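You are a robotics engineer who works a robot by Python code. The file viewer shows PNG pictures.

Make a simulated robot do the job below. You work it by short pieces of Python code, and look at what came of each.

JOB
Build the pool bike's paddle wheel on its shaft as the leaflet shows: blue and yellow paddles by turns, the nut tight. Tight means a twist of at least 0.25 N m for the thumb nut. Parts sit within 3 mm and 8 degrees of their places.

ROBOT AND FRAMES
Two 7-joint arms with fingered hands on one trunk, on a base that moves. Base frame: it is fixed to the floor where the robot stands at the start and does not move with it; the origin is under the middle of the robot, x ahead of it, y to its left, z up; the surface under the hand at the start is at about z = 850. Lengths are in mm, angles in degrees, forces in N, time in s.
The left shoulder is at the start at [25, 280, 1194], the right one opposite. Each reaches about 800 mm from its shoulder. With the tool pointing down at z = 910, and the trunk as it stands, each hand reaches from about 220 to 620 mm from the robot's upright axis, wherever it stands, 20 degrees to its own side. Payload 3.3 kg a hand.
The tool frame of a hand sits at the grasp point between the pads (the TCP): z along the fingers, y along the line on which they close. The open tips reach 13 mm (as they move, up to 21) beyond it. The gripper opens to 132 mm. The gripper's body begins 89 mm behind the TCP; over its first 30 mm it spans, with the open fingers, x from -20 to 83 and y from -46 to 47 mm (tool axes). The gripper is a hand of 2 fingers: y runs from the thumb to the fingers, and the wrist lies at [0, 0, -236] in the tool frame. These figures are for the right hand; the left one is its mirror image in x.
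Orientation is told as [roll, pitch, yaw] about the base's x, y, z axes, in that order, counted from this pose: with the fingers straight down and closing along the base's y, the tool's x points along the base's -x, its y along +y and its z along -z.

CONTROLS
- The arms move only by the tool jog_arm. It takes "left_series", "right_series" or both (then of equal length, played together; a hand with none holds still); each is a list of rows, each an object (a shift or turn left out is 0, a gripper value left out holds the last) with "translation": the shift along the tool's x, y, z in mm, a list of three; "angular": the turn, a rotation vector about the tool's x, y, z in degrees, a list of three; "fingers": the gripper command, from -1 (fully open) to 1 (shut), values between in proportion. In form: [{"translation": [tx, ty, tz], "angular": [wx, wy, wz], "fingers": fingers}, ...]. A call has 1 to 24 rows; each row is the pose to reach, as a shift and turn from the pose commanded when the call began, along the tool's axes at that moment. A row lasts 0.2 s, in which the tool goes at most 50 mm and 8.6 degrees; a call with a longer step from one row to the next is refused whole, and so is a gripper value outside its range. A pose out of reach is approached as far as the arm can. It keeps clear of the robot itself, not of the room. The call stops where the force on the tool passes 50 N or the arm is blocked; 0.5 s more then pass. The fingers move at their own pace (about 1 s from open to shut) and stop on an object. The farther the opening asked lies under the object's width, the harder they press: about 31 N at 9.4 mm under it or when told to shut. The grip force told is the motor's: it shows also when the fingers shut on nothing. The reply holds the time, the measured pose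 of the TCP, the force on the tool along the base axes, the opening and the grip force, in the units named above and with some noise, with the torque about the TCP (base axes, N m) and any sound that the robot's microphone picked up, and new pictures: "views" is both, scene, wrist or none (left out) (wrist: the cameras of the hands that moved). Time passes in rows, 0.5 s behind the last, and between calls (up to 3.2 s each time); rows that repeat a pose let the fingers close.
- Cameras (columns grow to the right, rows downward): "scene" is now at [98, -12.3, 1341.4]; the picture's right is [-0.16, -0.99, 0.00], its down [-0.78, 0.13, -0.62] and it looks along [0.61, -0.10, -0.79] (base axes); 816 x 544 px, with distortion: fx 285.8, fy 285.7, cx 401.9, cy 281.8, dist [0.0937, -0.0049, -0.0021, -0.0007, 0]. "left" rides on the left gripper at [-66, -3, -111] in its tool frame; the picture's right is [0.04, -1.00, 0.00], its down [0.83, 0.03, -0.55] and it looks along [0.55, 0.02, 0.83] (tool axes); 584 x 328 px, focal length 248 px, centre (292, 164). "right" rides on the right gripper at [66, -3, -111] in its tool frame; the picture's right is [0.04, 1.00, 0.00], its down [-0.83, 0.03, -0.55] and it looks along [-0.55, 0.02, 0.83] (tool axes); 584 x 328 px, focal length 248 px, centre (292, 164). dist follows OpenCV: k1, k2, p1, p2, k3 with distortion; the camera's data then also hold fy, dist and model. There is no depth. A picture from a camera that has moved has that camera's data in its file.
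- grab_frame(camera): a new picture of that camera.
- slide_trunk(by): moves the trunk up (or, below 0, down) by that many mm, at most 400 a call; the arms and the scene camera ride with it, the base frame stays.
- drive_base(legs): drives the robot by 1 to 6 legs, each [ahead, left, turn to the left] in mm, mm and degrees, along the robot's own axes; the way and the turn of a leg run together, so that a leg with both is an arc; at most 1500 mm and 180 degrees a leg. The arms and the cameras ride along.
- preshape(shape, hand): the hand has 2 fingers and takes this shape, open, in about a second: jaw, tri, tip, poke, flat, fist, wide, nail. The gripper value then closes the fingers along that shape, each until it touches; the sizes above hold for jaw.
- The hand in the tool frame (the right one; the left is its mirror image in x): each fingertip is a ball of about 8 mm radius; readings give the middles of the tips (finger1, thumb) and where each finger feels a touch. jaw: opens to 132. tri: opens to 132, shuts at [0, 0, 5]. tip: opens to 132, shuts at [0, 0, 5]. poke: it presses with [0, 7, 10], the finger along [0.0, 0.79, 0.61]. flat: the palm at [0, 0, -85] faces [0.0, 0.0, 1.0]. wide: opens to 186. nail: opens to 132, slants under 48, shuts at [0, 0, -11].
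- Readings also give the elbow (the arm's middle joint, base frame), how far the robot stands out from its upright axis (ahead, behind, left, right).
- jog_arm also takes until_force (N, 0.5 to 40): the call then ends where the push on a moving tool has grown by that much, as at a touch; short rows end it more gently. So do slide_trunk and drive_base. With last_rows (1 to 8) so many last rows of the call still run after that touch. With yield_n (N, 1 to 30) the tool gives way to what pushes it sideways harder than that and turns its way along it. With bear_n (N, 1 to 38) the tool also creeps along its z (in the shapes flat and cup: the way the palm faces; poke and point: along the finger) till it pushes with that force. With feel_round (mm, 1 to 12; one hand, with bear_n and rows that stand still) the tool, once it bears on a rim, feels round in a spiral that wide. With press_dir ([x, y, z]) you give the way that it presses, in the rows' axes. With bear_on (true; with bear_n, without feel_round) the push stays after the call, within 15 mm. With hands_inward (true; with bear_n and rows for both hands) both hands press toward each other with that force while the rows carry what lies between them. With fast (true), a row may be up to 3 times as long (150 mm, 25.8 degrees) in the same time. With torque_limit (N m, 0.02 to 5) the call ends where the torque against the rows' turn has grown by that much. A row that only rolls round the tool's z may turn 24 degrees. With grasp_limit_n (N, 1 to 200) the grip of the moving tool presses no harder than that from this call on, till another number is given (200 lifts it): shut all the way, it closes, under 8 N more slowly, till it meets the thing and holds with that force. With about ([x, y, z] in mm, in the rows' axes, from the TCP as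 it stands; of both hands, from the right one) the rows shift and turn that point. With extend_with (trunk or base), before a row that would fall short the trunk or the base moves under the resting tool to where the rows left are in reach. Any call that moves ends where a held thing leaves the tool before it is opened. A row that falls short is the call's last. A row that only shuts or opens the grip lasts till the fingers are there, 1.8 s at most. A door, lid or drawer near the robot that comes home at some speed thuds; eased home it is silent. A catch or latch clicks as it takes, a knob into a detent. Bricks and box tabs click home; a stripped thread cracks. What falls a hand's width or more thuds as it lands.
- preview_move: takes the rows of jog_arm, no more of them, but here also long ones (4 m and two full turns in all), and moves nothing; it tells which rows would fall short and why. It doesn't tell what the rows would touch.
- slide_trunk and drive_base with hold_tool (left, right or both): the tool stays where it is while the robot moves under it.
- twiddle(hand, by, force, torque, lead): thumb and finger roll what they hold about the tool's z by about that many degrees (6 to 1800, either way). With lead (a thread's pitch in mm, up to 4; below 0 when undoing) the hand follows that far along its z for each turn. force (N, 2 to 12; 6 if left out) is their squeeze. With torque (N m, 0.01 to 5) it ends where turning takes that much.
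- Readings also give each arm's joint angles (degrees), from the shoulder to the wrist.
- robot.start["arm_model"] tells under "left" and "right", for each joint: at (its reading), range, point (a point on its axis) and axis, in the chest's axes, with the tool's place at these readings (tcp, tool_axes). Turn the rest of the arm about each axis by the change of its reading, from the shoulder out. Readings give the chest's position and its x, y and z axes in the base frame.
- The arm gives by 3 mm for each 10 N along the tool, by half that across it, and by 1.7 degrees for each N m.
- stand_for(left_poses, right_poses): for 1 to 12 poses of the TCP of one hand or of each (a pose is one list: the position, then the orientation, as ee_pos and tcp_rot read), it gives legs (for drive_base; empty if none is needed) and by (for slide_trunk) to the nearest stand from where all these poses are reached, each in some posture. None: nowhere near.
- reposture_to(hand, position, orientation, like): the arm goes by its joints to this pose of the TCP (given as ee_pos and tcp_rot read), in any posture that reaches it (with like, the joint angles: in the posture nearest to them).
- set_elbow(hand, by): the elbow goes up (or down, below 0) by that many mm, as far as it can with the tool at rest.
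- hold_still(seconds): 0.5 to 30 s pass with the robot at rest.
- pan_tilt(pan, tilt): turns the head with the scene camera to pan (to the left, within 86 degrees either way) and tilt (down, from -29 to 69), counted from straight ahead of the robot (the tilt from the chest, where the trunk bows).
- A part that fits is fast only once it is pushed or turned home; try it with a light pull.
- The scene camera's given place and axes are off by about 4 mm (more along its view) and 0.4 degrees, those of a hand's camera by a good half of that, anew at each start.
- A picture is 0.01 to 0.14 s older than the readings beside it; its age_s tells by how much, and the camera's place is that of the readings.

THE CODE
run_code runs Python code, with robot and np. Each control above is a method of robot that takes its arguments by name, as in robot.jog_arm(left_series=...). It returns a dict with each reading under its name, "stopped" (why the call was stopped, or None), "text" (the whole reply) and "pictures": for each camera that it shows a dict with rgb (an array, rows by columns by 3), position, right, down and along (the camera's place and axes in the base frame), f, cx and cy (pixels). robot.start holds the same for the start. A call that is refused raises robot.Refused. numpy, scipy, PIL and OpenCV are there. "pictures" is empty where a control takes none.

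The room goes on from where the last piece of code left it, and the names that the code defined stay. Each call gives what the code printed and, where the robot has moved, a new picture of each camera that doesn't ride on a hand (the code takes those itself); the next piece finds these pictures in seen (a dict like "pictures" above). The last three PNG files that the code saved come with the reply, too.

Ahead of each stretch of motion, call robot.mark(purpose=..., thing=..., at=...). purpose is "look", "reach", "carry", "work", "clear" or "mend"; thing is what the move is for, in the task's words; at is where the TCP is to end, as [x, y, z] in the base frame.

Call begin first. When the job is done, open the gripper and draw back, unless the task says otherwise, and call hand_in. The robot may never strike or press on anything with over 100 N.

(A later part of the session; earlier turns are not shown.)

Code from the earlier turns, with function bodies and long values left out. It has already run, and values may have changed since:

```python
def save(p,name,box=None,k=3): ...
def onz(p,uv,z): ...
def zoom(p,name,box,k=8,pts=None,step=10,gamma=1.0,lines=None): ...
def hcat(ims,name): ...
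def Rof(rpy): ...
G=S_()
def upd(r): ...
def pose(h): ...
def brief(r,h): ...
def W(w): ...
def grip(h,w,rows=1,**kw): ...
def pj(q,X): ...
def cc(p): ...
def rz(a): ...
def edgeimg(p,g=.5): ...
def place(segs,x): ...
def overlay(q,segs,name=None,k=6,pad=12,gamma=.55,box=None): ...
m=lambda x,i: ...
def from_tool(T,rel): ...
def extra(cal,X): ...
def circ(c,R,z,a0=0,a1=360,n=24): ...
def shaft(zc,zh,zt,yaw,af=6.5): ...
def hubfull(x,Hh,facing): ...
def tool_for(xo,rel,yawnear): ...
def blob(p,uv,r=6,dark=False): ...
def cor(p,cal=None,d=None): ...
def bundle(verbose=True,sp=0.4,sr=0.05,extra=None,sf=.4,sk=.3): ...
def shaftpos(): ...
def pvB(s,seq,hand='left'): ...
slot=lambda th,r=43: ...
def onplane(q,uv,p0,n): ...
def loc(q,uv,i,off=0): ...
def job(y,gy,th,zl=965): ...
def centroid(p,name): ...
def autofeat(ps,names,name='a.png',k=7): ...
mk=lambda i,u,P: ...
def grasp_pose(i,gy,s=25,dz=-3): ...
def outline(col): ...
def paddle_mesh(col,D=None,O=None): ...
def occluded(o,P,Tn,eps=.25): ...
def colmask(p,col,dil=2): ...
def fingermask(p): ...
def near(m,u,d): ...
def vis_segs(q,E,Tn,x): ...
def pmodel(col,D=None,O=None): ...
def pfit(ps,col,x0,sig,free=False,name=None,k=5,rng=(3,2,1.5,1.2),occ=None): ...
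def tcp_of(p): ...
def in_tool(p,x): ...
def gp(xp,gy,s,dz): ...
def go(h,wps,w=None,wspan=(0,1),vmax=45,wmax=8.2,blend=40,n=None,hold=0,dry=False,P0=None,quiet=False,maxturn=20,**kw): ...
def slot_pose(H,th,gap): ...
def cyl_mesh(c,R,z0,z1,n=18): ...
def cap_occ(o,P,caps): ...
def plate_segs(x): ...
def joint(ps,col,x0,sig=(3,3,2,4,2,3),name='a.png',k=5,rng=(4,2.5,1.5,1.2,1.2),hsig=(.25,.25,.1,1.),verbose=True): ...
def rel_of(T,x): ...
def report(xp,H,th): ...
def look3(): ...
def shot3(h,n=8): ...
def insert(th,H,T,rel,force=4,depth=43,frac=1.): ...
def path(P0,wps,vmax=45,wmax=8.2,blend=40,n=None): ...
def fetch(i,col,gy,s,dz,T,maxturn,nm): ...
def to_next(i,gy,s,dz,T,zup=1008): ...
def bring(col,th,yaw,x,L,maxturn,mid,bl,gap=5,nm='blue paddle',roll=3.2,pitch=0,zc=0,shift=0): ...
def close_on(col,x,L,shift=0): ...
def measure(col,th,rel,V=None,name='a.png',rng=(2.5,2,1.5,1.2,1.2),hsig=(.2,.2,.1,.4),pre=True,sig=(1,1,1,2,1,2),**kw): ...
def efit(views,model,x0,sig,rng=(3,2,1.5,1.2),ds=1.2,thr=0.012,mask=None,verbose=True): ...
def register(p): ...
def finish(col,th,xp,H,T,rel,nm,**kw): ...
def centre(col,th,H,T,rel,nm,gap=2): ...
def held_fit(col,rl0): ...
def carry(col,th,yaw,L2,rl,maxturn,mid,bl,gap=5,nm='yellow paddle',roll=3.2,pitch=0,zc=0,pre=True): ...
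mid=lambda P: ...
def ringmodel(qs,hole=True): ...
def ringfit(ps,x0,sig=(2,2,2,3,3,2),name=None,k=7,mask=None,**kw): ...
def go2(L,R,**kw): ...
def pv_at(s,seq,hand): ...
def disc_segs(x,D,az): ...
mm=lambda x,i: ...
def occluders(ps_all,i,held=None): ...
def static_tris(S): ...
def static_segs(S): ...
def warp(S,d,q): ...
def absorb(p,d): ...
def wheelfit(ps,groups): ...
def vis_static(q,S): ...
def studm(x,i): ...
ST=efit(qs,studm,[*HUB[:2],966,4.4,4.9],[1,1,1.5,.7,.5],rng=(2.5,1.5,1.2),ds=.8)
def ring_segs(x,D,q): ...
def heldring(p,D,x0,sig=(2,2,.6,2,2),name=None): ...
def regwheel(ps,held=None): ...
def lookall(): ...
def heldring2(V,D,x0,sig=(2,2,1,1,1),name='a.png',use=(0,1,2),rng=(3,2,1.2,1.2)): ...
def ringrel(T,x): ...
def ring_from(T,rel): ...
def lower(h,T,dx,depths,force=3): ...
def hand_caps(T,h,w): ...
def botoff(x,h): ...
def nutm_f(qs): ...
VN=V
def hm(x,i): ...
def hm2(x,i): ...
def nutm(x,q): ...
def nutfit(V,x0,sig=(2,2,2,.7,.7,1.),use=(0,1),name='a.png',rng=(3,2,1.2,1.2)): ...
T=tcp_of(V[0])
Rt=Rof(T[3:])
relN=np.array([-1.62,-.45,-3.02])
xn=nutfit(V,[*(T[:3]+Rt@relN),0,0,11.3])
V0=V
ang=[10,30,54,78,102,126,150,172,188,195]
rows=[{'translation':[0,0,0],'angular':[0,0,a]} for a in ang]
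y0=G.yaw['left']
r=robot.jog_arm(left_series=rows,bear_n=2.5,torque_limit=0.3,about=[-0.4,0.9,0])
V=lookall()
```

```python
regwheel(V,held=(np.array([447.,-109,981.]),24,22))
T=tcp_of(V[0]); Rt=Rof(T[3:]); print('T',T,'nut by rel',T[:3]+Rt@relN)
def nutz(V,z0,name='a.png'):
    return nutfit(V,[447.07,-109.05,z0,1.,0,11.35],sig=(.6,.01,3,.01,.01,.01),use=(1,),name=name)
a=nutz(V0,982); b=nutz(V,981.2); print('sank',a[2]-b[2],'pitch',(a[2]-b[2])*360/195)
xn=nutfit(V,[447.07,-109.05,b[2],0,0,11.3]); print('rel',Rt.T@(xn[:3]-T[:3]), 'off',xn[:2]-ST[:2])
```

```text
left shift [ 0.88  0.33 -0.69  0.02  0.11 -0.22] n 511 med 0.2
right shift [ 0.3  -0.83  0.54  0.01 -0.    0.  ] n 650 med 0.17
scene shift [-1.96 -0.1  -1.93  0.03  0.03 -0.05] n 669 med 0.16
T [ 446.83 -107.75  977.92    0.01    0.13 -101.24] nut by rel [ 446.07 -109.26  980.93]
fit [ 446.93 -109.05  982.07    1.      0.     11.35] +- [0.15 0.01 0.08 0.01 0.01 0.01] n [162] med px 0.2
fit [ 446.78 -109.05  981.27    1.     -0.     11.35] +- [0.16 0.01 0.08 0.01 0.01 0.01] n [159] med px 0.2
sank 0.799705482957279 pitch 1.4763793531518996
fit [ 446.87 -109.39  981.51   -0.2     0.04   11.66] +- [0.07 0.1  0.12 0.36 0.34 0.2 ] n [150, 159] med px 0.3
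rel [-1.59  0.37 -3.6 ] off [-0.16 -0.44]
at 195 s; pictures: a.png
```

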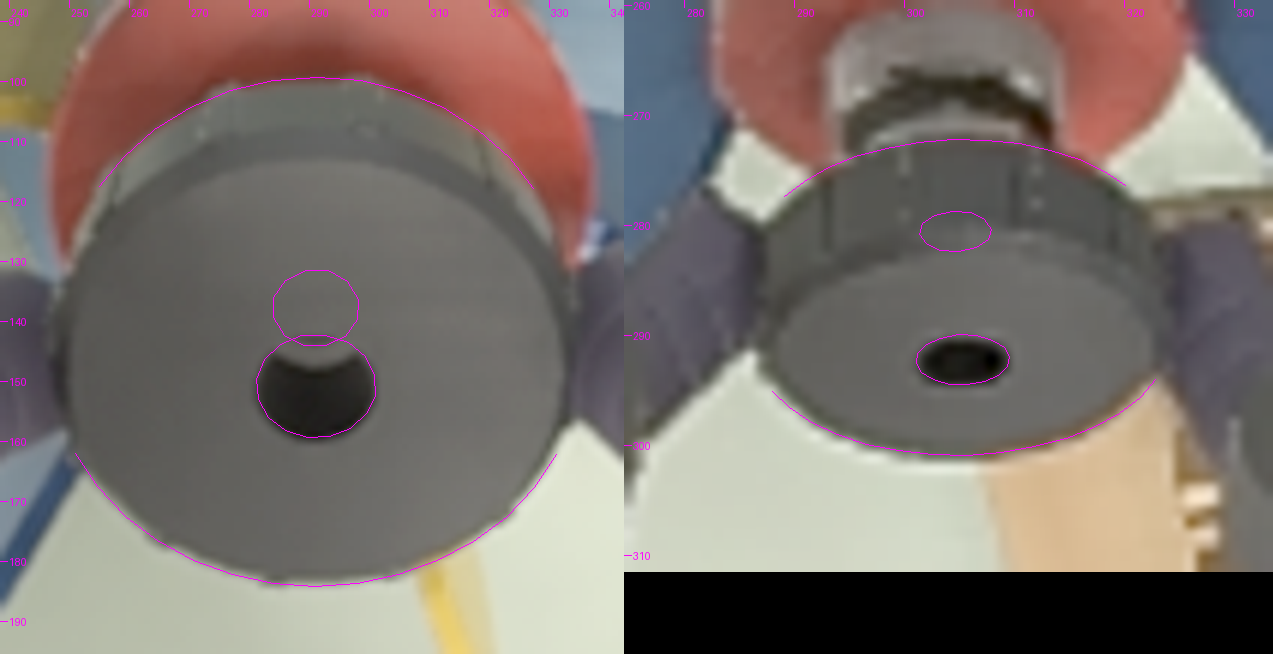

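```python
V1=V; z1=b[2]
robot.mark(purpose='work',thing='thumb nut',at=[447.2,-109.2,973])
r=robot.twiddle(hand='left',by=720,lead=1.5,force=6)
upd(r); brief(r,'left'); print(G.yaw, r['left_fingertips'],r.get('left_touch'),r['left_joint angles'])
V=lookall()
save(V[0],'b.png',k=2)
hcat([zoom(V1[1],None,(275,245,335,310),10,gamma=.6),zoom(V[1],None,(275,245,335,310),10,gamma=.6)],'c.png')
```

```text
left t 242.0 pos [447.3, -108.6, 973.9] rot [-0.5, 0.2, -102.0] F [0.3, -0.2, 0.0] T [-0.03, -0.01, 0.0] w 51.9 gf 0.0 stopped None
   | fingers rolled: 720.0
   | strokes: 5
{'left': np.float64(-102.0), 'right': np.float64(80.20000000000002)} [[-0.1, 33.2, 4.8], [-0.5, -34.0, 5.2]] None [117.9, 5.3, -99.6, 109.5, -74.5, 22.7, -163.7]
at 242 s; pictures: scene, b.png, c.png
```

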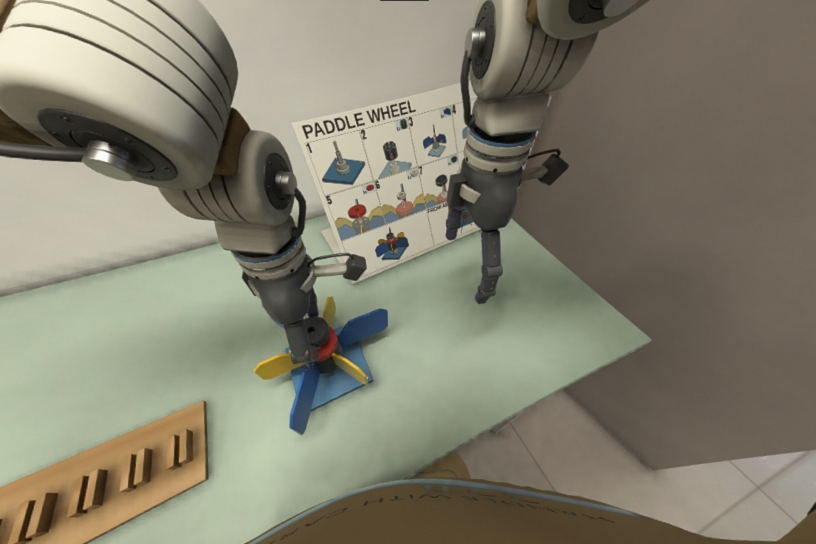

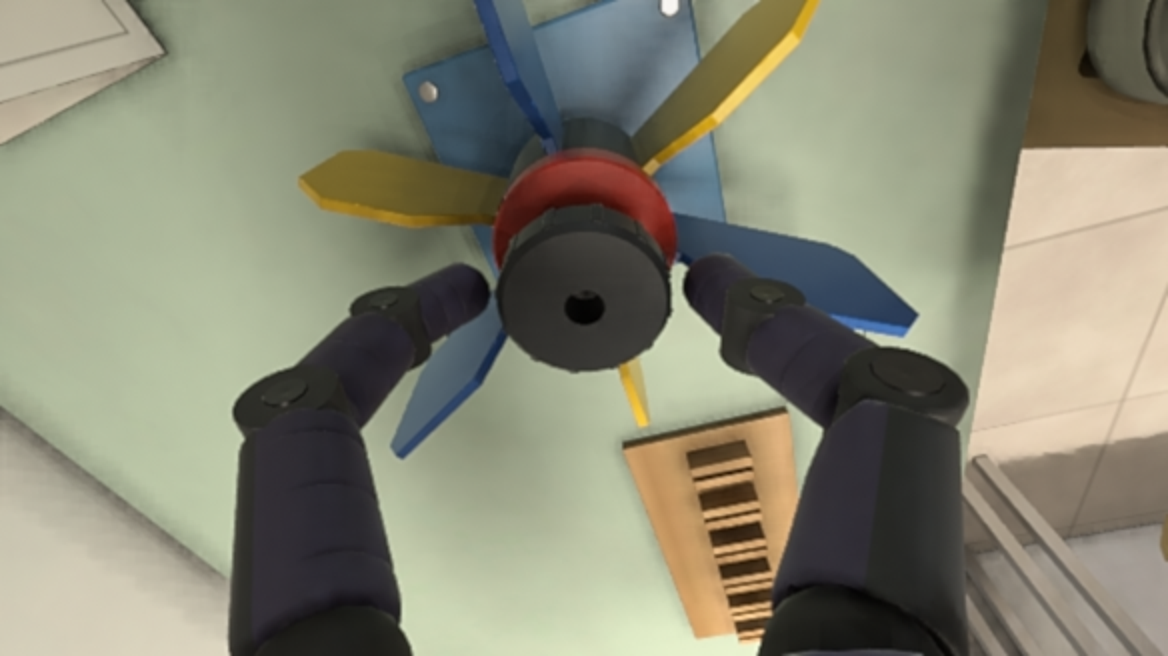

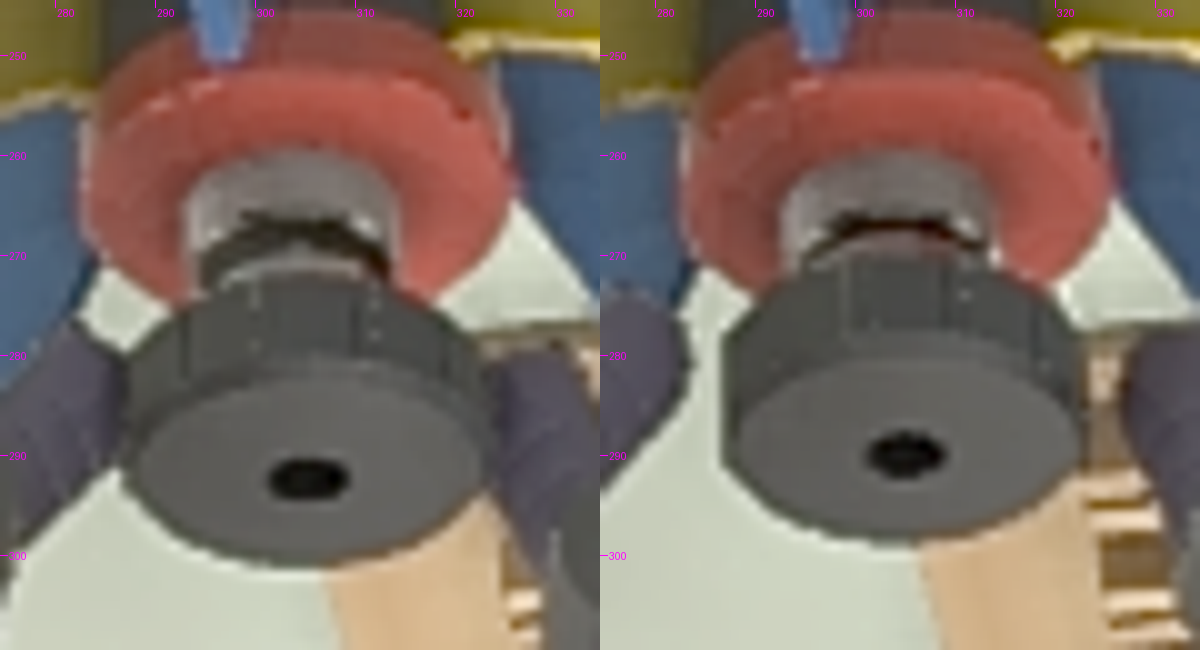

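```python
regwheel(V,held=(np.array([447.,-109,978.]),24,22))
T=tcp_of(V[0]); Rt=Rof(T[3:]); print('T',T)
b=nutz(V,978.3); print('sank',z1-b[2],'pitch',(z1-b[2])/2); z2=b[2]; V2=V
xn=nutfit(V,[447.07,-109.05,b[2],0,0,11.3]); print('rel',Rt.T@(xn[:3]-T[:3]), 'off',xn[:2]-ST[:2])
print(r['text'])
rr=robot.preview_move(left_series=[{'angular':[0,0,-a]} for a in range(20,341,20)]); print(rr['text'].split('\n')[0:3])
```

```text
left shift [ 0.77  0.06 -0.67  0.02  0.08 -0.08] n 518 med 0.2
right shift [ 0.3  -0.92  0.79  0.   -0.01  0.01] n 629 med 0.17
scene shift [-2.11  0.   -1.97  0.02  0.03 -0.06] n 657 med 0.14
T [ 446.91 -108.83  974.79   -0.36    0.37 -102.01]
fit [ 446.9  -109.05  978.13    1.     -0.     11.35] +- [0.16 0.01 0.09 0.01 0.01 0.01] n [153] med px 0.22
sank 3.140922480893664 pitch 1.570461240446832
fit [ 446.98 -109.21  978.37   -0.52    0.34   11.87] +- [0.07 0.1  0.12 0.34 0.33 0.19] n [153, 153] med px 0.3
rel [-0.33  0.12 -3.58] off [-0.05 -0.26]
clock: 242.0
left_ee_pos: [447.3, -108.6, 973.9]
left_tcp_rot: [-0.5, 0.2, -102.0]
left_wrist_force: [0.3, -0.2, 0.0]
left_mean force: [0.25, 0.11, 0.18]
left_torque: [-0.03, -0.01, 0.0]
left_grip_width: 51.9
left_grasp_force: 0.0
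left_shape: tip
left_fingertips: [[-0.1, 33.2, 4.8], [-0.5, -34.0, 5.2]]
left_joint angles: [117.9, 5.3, -99.6, 109.5, -74.5, 22.7, -163.7]
left_elbow: [469.6, 90.7, 1318.5]
right_ee_pos: [435.5, -340.4, 1034.8]
right_tcp_rot: [0.1, 0.0, 80.2]
right_wrist_force: [0.0, -0.1, 0.4]
right_mean force: [0.07, 0.01, 0.17]
right_torque: [0.01, 0.0, 0.01]
right_grip_width: 103.4
right_grasp_force: 0.1
right_shape: jaw
right_fingertips: [[-0.4, 59.7, 6.5], [-0.1, -61.6, 4.8]]
right_joint angles: [133.0, 15.8, -111.7, 107.3, -68.9, 35.0, -3.1]
right_elbow: [287.0, -495.0, 1373.6]
trunk travel left (down, up): [-473.0, 288.0]
robot x, y, heading: [126.1, -110.4, -13.1]
stands out: [433.0, 309.0, 343.0, 395.0]
chest position: [133.7, -115.2, 1190.4]
chest axes: [[0.9726, -0.2307, -0.0303], [0.2308, 0.973, 0.0004], [0.0294, -0.0074, 0.9995]]
head pan, tilt: [-9.4, 51.8]
fingers rolled: 720.0
strokes: 5
['every row is in reach', 'left fingertips at the last pose, as now bent (base frame): [[476.0, -128.0, 969.0], [418.0, -92.0, 969.0]]']
at 242 s; pictures: scene, a.png
```

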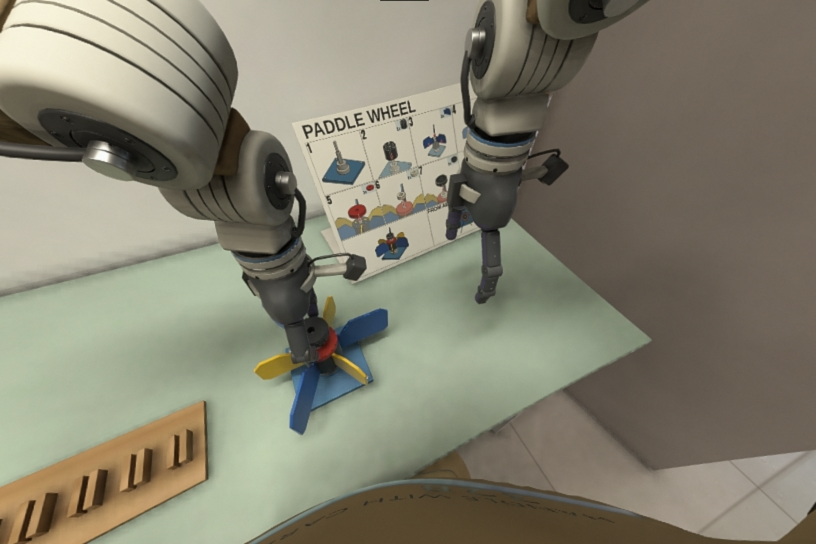

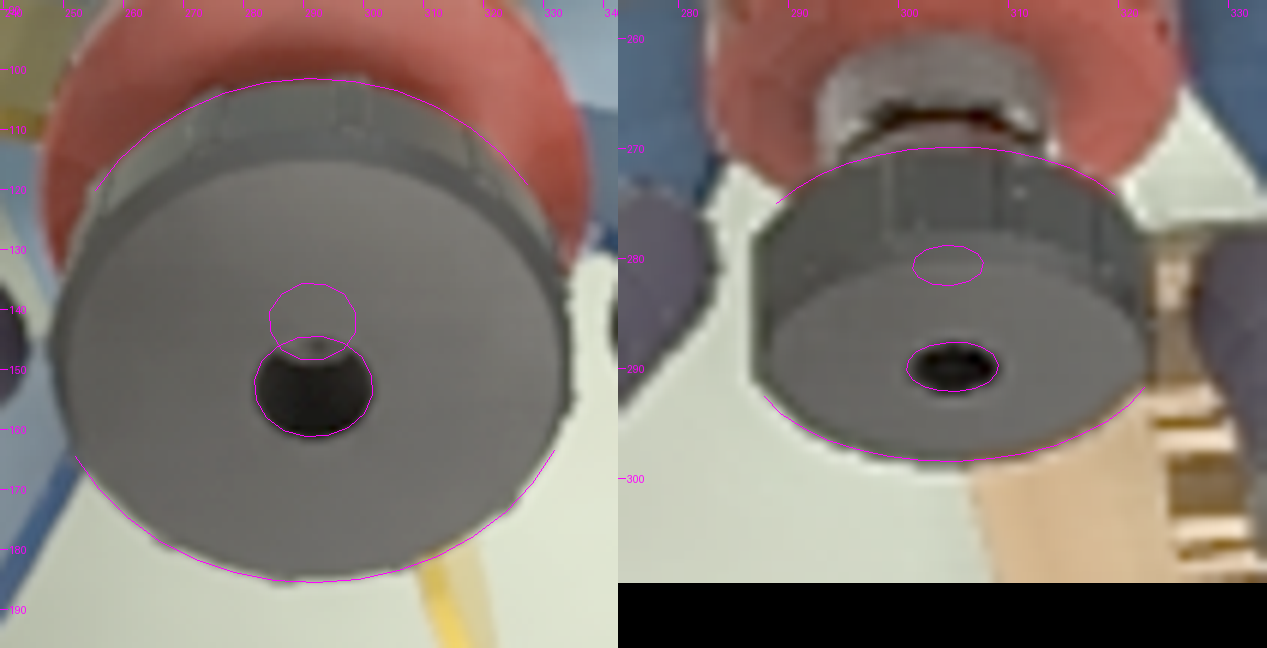

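```python
def angs(tot):
    a=[8,26]; 
    n=int(np.ceil((tot-26-24)/23.8)); a+=list(26+(tot-26-24)*np.arange(1,n+1)/n); a+=[tot-7,tot]; return [float(v) for v in a]
def rewind(tot,dz=0.,gl=9):
    A=angs(tot)
    rows=([{'fingers':W(58)}] if G.last['left_grip_width']<48 else [])
    rows+=[{'angular':[0,0,-a],'fingers':W(58)} for a in A]
    rows+=[{'angular':[0,0,-tot],'translation':[0,0,dz],'fingers':1.0}]*2
    y0=G.yaw['left']; r=robot.jog_arm(left_series=rows,grasp_limit_n=gl); G.yaw['left']=y0+tot*.9; upd(r); G.f['left']=1.0; brief(r,'left'); print(r['left_fingertips'],r.get('left_touch'),r['left_joint angles'])
    return r
def stroke(tot,tl=.15):
    A=angs(tot); y0=G.yaw['left']; j0=G.last['left_joint angles'][6]
    try:
        r=robot.jog_arm(left_series=[{'angular':[0,0,a],'translation':[0,0,1.5*a/360]} for a in A],torque_limit=tl)
    except robot.Refused as e:
        print('refused',e); r=robot.jog_arm(left_series=[{'angular':[0,0,a]} for a in A],torque_limit=tl,bear_n=1.5)
    G.yaw['left']=y0+(r['left_joint angles'][6]-j0); upd(r); brief(r,'left'); print(r['left_fingertips'],r.get('left_touch'),r['left_joint angles'],'turned',y0-G.yaw['left'])
    return r
print(np.diff([0]+angs(318)))
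robot.mark(purpose='work',thing='thumb nut',at=[447.2,-109,972.6])
r=rewind(318)
if not r['stopped'] and r['left_grip_width']>36 and np.linalg.norm(r['left_wrist_force'])<8:
    r=stroke(318)
V=lookall()
save(V[0],'b.png',k=2)
hcat([zoom(V2[1],None,(275,245,335,310),10,gamma=.6),zoom(V[1],None,(275,245,335,310),10,gamma=.6)],'c.png')
```

```text
[ 8.   18.   22.33 22.33 22.33 22.33 22.33 22.33 22.33 22.33 22.33 22.33 22.33 22.33 17.    7.  ]
left t 247.1 pos [447.3, -108.3, 974.0] rot [-0.3, 0.0, -144.1] F [-1.0, -0.2, 0.0] T [0.01, -0.01, -0.03] w 41.1 gf 9.0 stopped None
   | left joints allow a turn about the tool's z of: [340.0, -20.0]
[[-0.4, 29.0, 4.5], [0.2, -29.5, 3.9]] [[1.1, 23.1, 4.8], [-1.3, -22.1, 4.0]] [119.5, 5.3, -101.7, 110.3, -71.8, 23.1, 155.0]
left t 250.7 pos [447.7, -110.8, 972.6] rot [-0.3, 0.6, -101.9] F [0.4, 0.0, -1.0] T [-0.02, -0.02, 0.07] w 41.1 gf 8.7 stopped None
   | left joints allow a turn about the tool's z of: [20.0, -330.0]
[[-0.1, 28.2, 5.0], [0.5, -28.2, 4.2]] [[1.3, 22.7, 4.8], [-1.0, -22.4, 3.7]] [142.0, -5.0, -130.4, 113.5, -31.6, 31.7, -152.2] turned 317.80000000000007
at 251 s; pictures: scene, b.png, c.png
```

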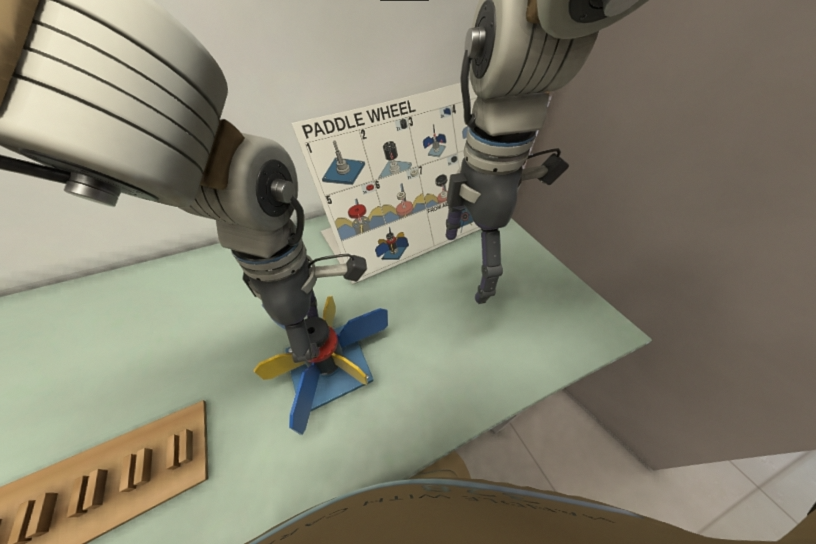

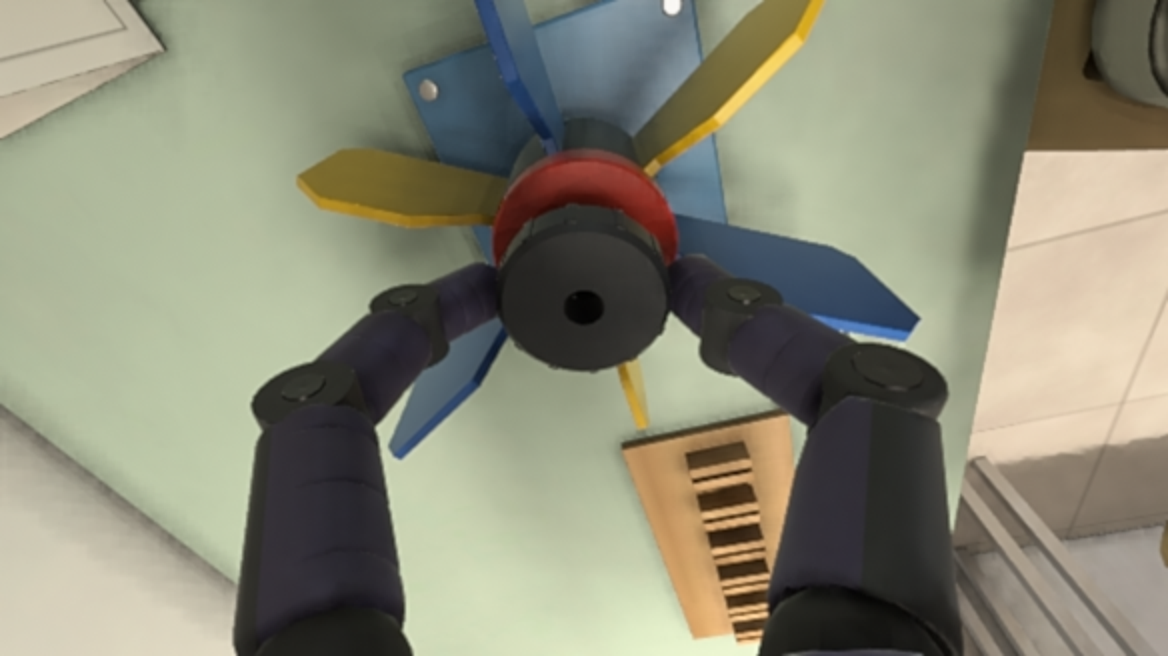

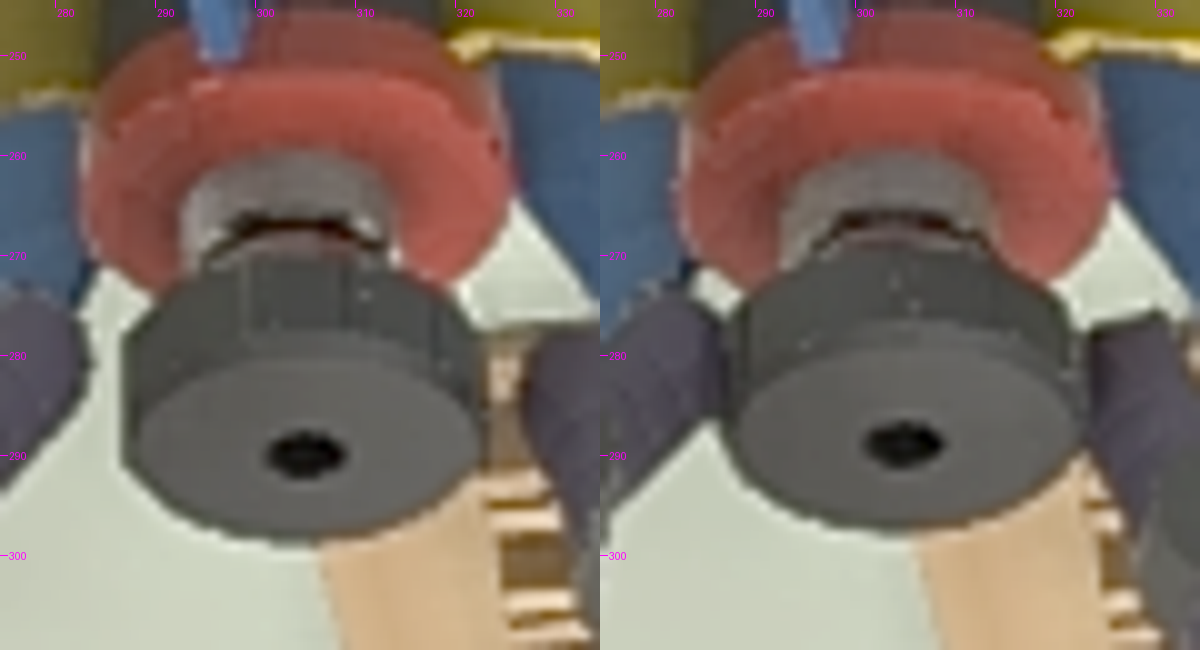

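```python
def meas(V,z):
    regwheel(V,held=(np.array([447.,-109,z]),24,22))
    T=tcp_of(V[0]); Rt=Rof(T[3:]); b=nutz(V,z); print('T',T,'nut top',b[2],'rel',Rt.T@(b[:3]-T[:3])); return b[2]
z3=meas(V,976.9); V3=V
r=rewind(312)
if not r['stopped'] and r['left_grip_width']>36 and np.linalg.norm(r['left_wrist_force'])<8:
    r=stroke(300)
V=lookall(); z4=meas(V,z3-1.2)
hcat([zoom(V3[1],None,(275,245,335,310),10,gamma=.6),zoom(V[1],None,(275,245,335,310),10,gamma=.6)],'c.png')
```

```text
left shift [ 1.09  0.29 -0.48  0.03  0.15 -0.23] n 519 med 0.21
right shift [ 0.45 -0.86  0.69  0.01  0.    0.  ] n 632 med 0.16
scene shift [-2.    0.03 -1.96  0.02  0.03 -0.07] n 659 med 0.17
fit [ 447.02 -109.05  976.86    1.     -0.     11.35] +- [0.15 0.01 0.09 0.01 0.01 0.01] n [148] med px 0.2
T [ 446.81 -108.89  973.65   -0.19    0.57 -101.71] nut top 976.8623945988319 rel [-0.09  0.22 -3.21]
left t 256.4 pos [447.7, -110.8, 972.3] rot [-0.5, -0.1, -149.9] F [0.3, -1.2, 0.4] T [0.04, 0.02, 0.03] w 40.3 gf 8.7 stopped None
   | left joints allow a turn about the tool's z of: [340.0, -20.0]
[[-0.1, 28.2, 5.0], [0.5, -28.2, 4.2]] [[-1.1, 22.9, 5.2], [0.7, -22.7, 2.7]] [121.0, 4.8, -104.0, 110.4, -69.0, 23.8, 149.7]
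left t 259.8 pos [449.3, -112.8, 970.5] rot [0.1, 0.1, -70.4] F [3.0, -3.7, -0.3] T [0.01, -0.01, -0.24] w 40.2 gf 9.1 stopped stopped in row 15 (left hand): the torque grew by the amount asked; the commanded pose is now the measured one
   | left joints allow a turn about the tool's z of: [60.0, -300.0]
   | stopped in row 15 (left hand): the torque grew by the amount asked; the commanded pose is now the measured one
[[-0.1, 29.2, 5.4], [-0.5, -27.2, 4.7]] [[0.7, 24.2, 4.6], [0.6, -22.2, 5.3]] [140.7, -4.1, -128.8, 113.7, -33.8, 30.5, -121.2] turned 280.5
left shift [ 0.42 -0.04 -0.88 -0.01  0.05 -0.09] n 525 med 0.21
right shift [ 0.37 -0.72  0.52 -0.01  0.02 -0.02] n 647 med 0.12
scene shift [-1.71 -0.06 -1.6   0.    0.02 -0.04] n 686 med 0.13
fit [ 446.89 -109.05  975.87    1.     -0.     11.35] +- [0.17 0.01 0.09 0.01 0.01 0.01] n [140] med px 0.21
T [ 447.23 -111.43  972.59    0.15    0.25  -70.35] nut top 975.8702688715839 rel [ 2.37  0.49 -3.27]
at 260 s; pictures: scene, a.png, c.png
```

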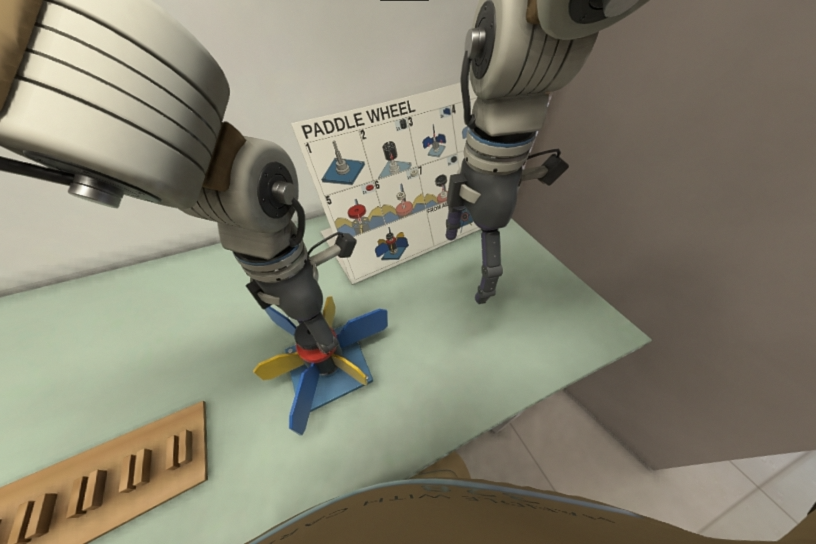

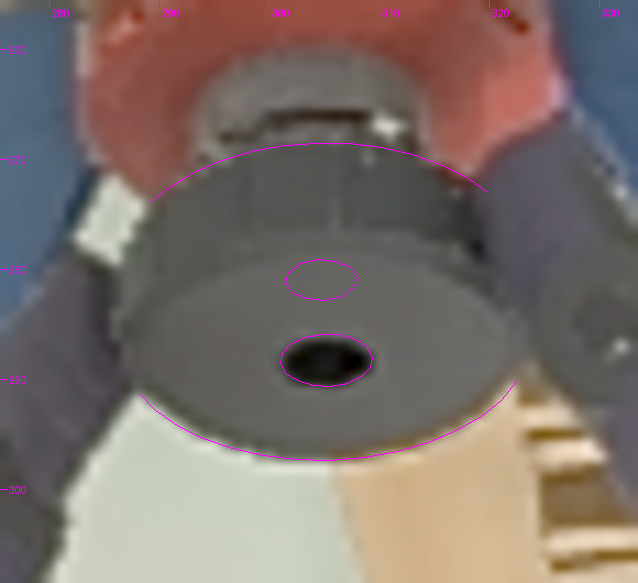

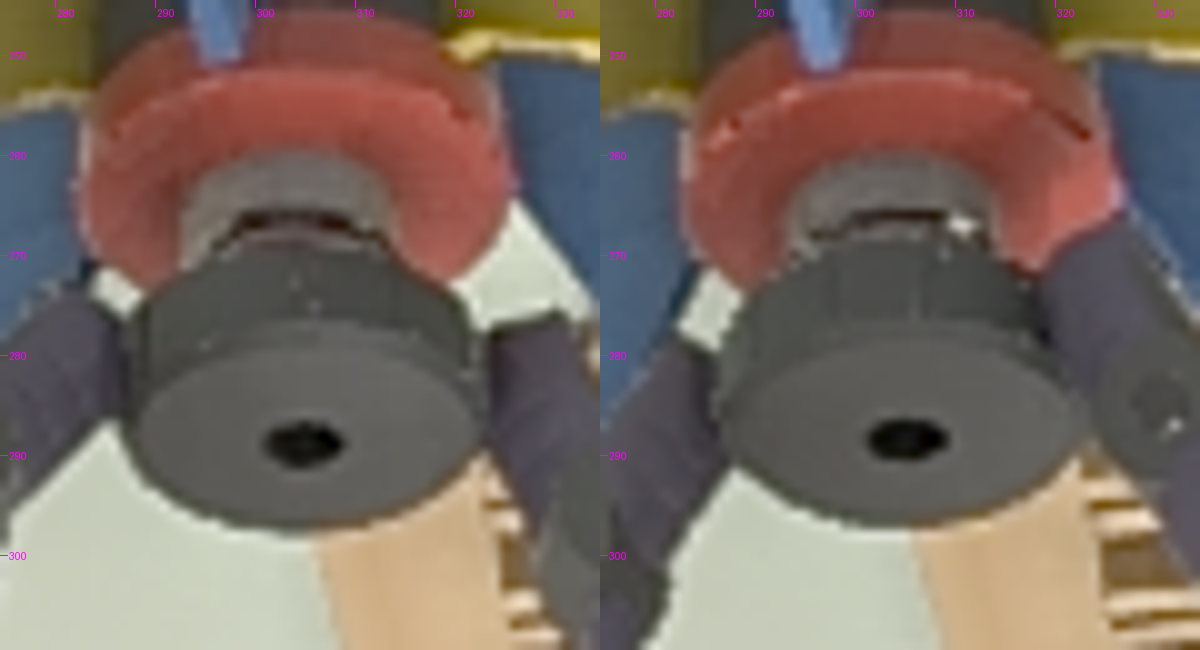

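```python
V4=V
ims=[]
for VV,z in [(V0,982.07),(V1,981.27),(V2,978.13),(V3,976.86),(V4,975.87)]:
    ims.append(zoom(VV[1],None,(290,256,318,280),11,gamma=.6))
hcat(ims,'a.png')
q=cc(V4[1])
for r_,z in [(13.84,953.2),(12,953.2),(11,953.2),(10,953.2),(12,955),(23,964.5),(13.9,944.6)]:
    print(r_,z,pj(q,np.array([447.03-r_*.06,-109.05-r_,z])))
for VV in (V0,V1,V2,V3,V4):
    a=VV[1]['rgb'].astype(float).mean(2); print(a[260:277,303:306].mean(1).round(0))
q=cc(VN[1]); print(onz(q,(176.7,251.5),851.5),onz(q,(176.7,251.5),850.5),q['position'])
save(V4[0],'b.png',k=2)
```

```text
13.84 953.2 [[303.84 264.94]]
12 953.2 [[303.9  265.81]]
11 953.2 [[303.93 266.29]]
10 953.2 [[303.96 266.76]]
12 955 [[303.96 267.08]]
23 964.5 [[303.94 268.69]]
13.9 944.6 [[303.57 259.01]]
[55. 58. 60. 59. 61. 60. 52. 13. 11. 15. 36. 83. 76. 39. 35. 36. 35.]
[61. 64. 67. 66. 66. 55. 42. 11. 12. 34. 57. 75. 41. 32. 34. 34. 35.]
[55. 58. 58. 57. 60. 49. 34.  5. 42. 51. 41. 29. 31. 31. 31. 32. 31.]
[53. 55. 58. 58. 64. 47. 17. 30. 43. 28. 31. 32. 35. 37. 31. 32. 31.]
[44. 44. 53. 52. 55. 48. 10. 41. 49. 32. 34. 34. 34. 34. 35. 33. 35.]
[689.16 -41.42 851.5 ] [690.05 -40.19 850.5 ] [ 427.18 -405.11 1146.09]
at 260 s; pictures: a.png, b.png
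```

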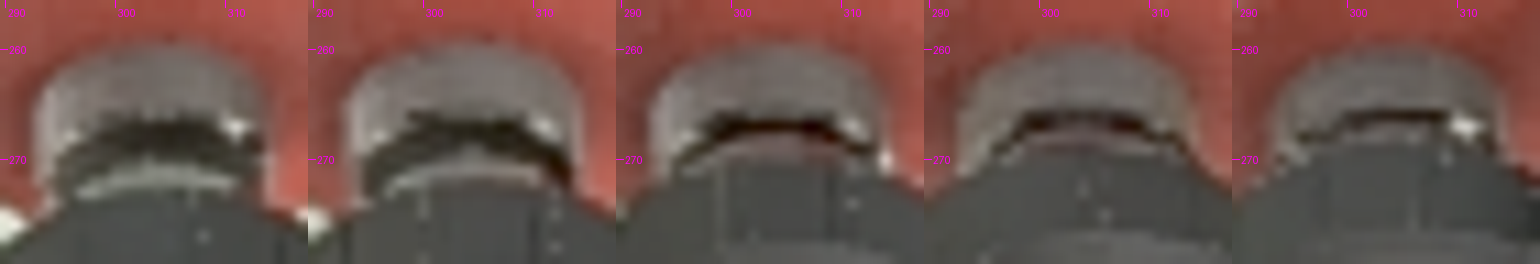

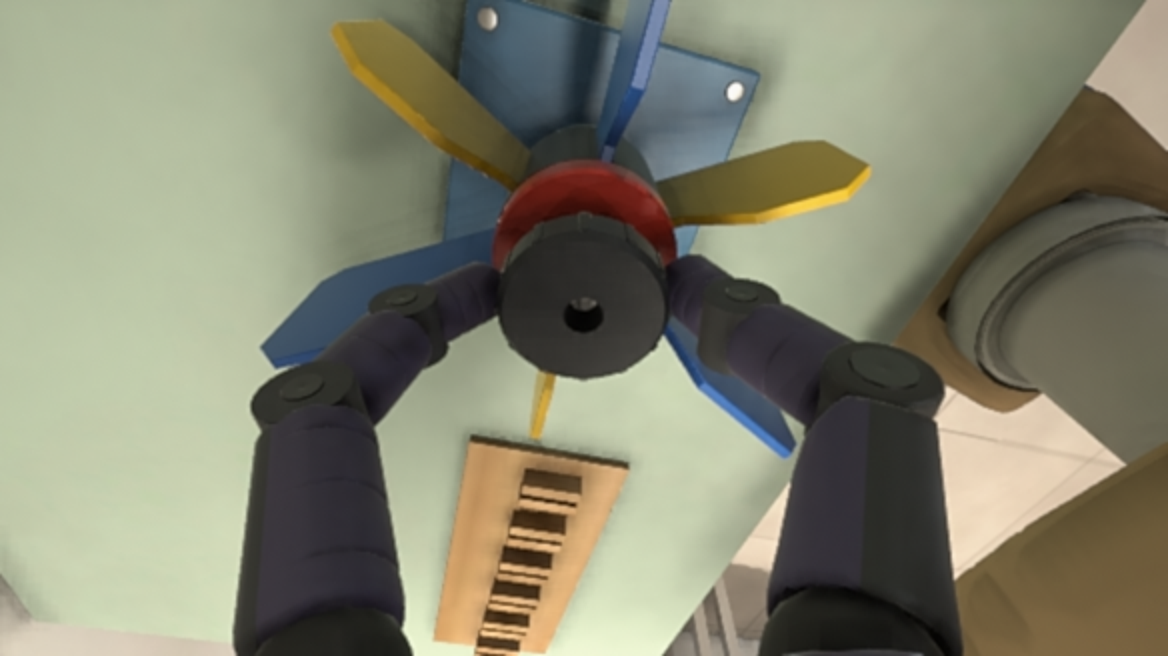

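```python
robot.mark(purpose='work',thing='thumb nut',at=[447.3,-111,971])
ab=[3.2,0.8,0]
rows=[{'angular':[0,0,a],'fingers':1.0} for a in (1.5,3,4.5,6,7.5,9,9,9)]
r=upd(robot.jog_arm(left_series=rows,grasp_limit_n=20,torque_limit=0.68,about=ab)); brief(r,'left'); print(r['left_fingertips'],r.get('left_touch'),r['left_joint angles'])
p=shot3('left'); pT1=p
hcat([zoom(V4[0],None,(235,95,350,200),5,gamma=.5),zoom(p,None,(235,95,350,200),5,gamma=.5)],'a.png')
```

```text
left t 261.8 pos [449.0, -112.8, 970.4] rot [0.2, 0.0, -78.2] F [4.2, -3.9, 0.5] T [-0.03, 0.0, 0.42] w 39.7 gf 20.1 stopped None
   | left joints allow a turn about the tool's z of: [50.0, -310.0]
[[0.1, 27.9, 5.0], [-0.2, -26.8, 3.7]] [[1.1, 24.3, 5.0], [2.1, -21.9, 4.0]] [141.2, -4.4, -129.3, 114.1, -32.8, 30.1, -128.4]
at 262 s; pictures: scene, a.png
```

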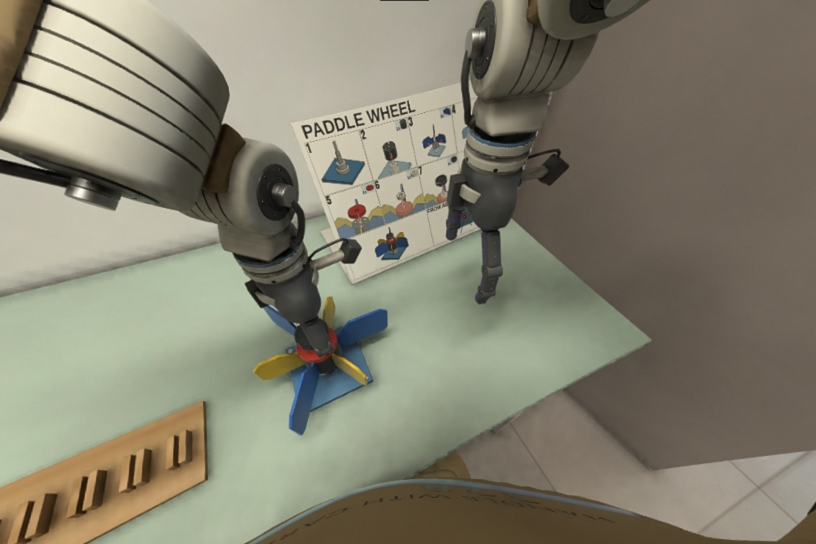

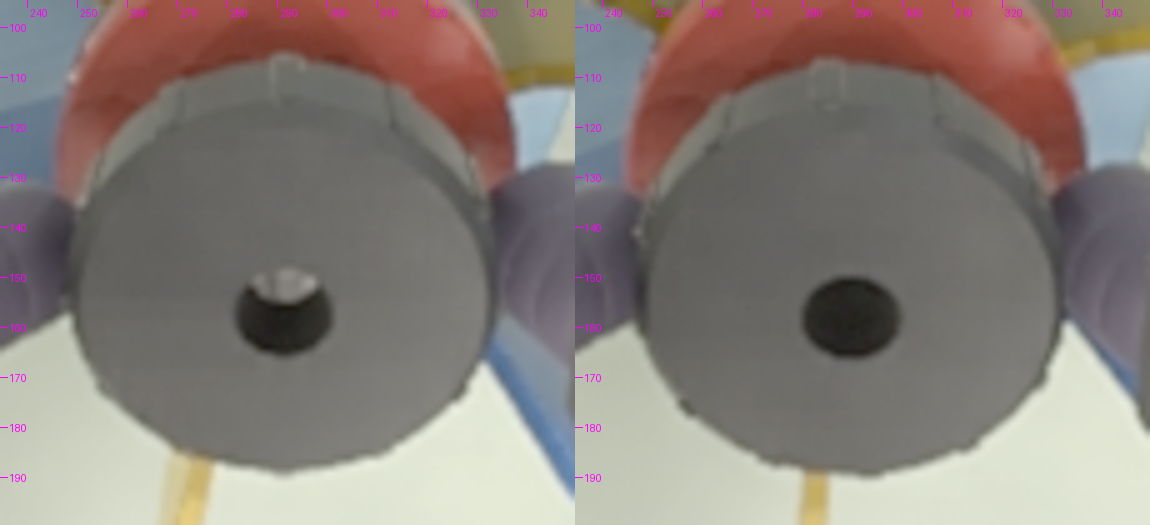

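```python
P0=pose('left'); print(P0)
wpsR=[[P0[0],P0[1],1030,0,0,P0[5]],[435,60,1055,0,0,P0[5]+15]]
ok=go('left',wpsR,P0=P0,blend=[(28,50)],dry=True)
print(path(P0,wpsR,blend=[(28,50)]).round(1))
if ok:
    robot.mark(purpose='clear',thing='thumb nut',at=[435,60,1055])
    r=grip('left',60,grasp_limit_n=200)
    if r['left_grip_width']>52 and not r['stopped']:
        r=go('left',wpsR,P0=P0,blend=[(28,50)],w=90,wspan=(.4,1))
V=lookall()
zoom(V[1],'a.png',(230,170,395,315),7,gamma=.7)
zoom(V[2],'b.png',(245,285,400,440),7,gamma=.8)
```

```text
[ 449.  -112.8  970.4    0.2    0.   -78.2]
10 rows; every row is in reach
[[ 449.  -112.8  981.7    0.2    0.   -78.2]
 [ 449.  -112.7 1004.3    0.1    0.   -78.2]
 [ 446.8  -86.2 1031.9    0.     0.   -75.9]
 [ 443.3  -42.9 1040.1    0.     0.   -72.1]
 [ 440.3   -5.  1045.6    0.     0.   -68.8]
 [ 438.2   20.2 1049.2    0.     0.   -66.7]
 [ 436.9   36.9 1051.7    0.     0.   -65.2]
 [ 436.    47.9 1053.2    0.     0.   -64.3]
 [ 435.4   55.1 1054.3    0.     0.   -63.6]
 [ 435.    60.  1055.     0.     0.   -63.2]]
left t 263.9 pos [448.6, -113.9, 969.9] rot [0.2, -0.1, -77.9] F [0.7, -0.7, -0.6] T [-0.02, 0.01, 0.0] w 60.6 gf 0.0 stopped None
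   | left joints allow a turn about the tool's z of: [50.0, -310.0]
left t 266.7 pos [436.0, 62.6, 1056.8] rot [-0.3, 0.5, -64.1] F [0.5, -0.3, 0.0] T [-0.02, 0.01, 0.01] w 86.0 gf 0.0 stopped None
   | left joints allow a turn about the tool's z of: [40.0, -300.0]
at 267 s; pictures: scene, a.png, b.png
```

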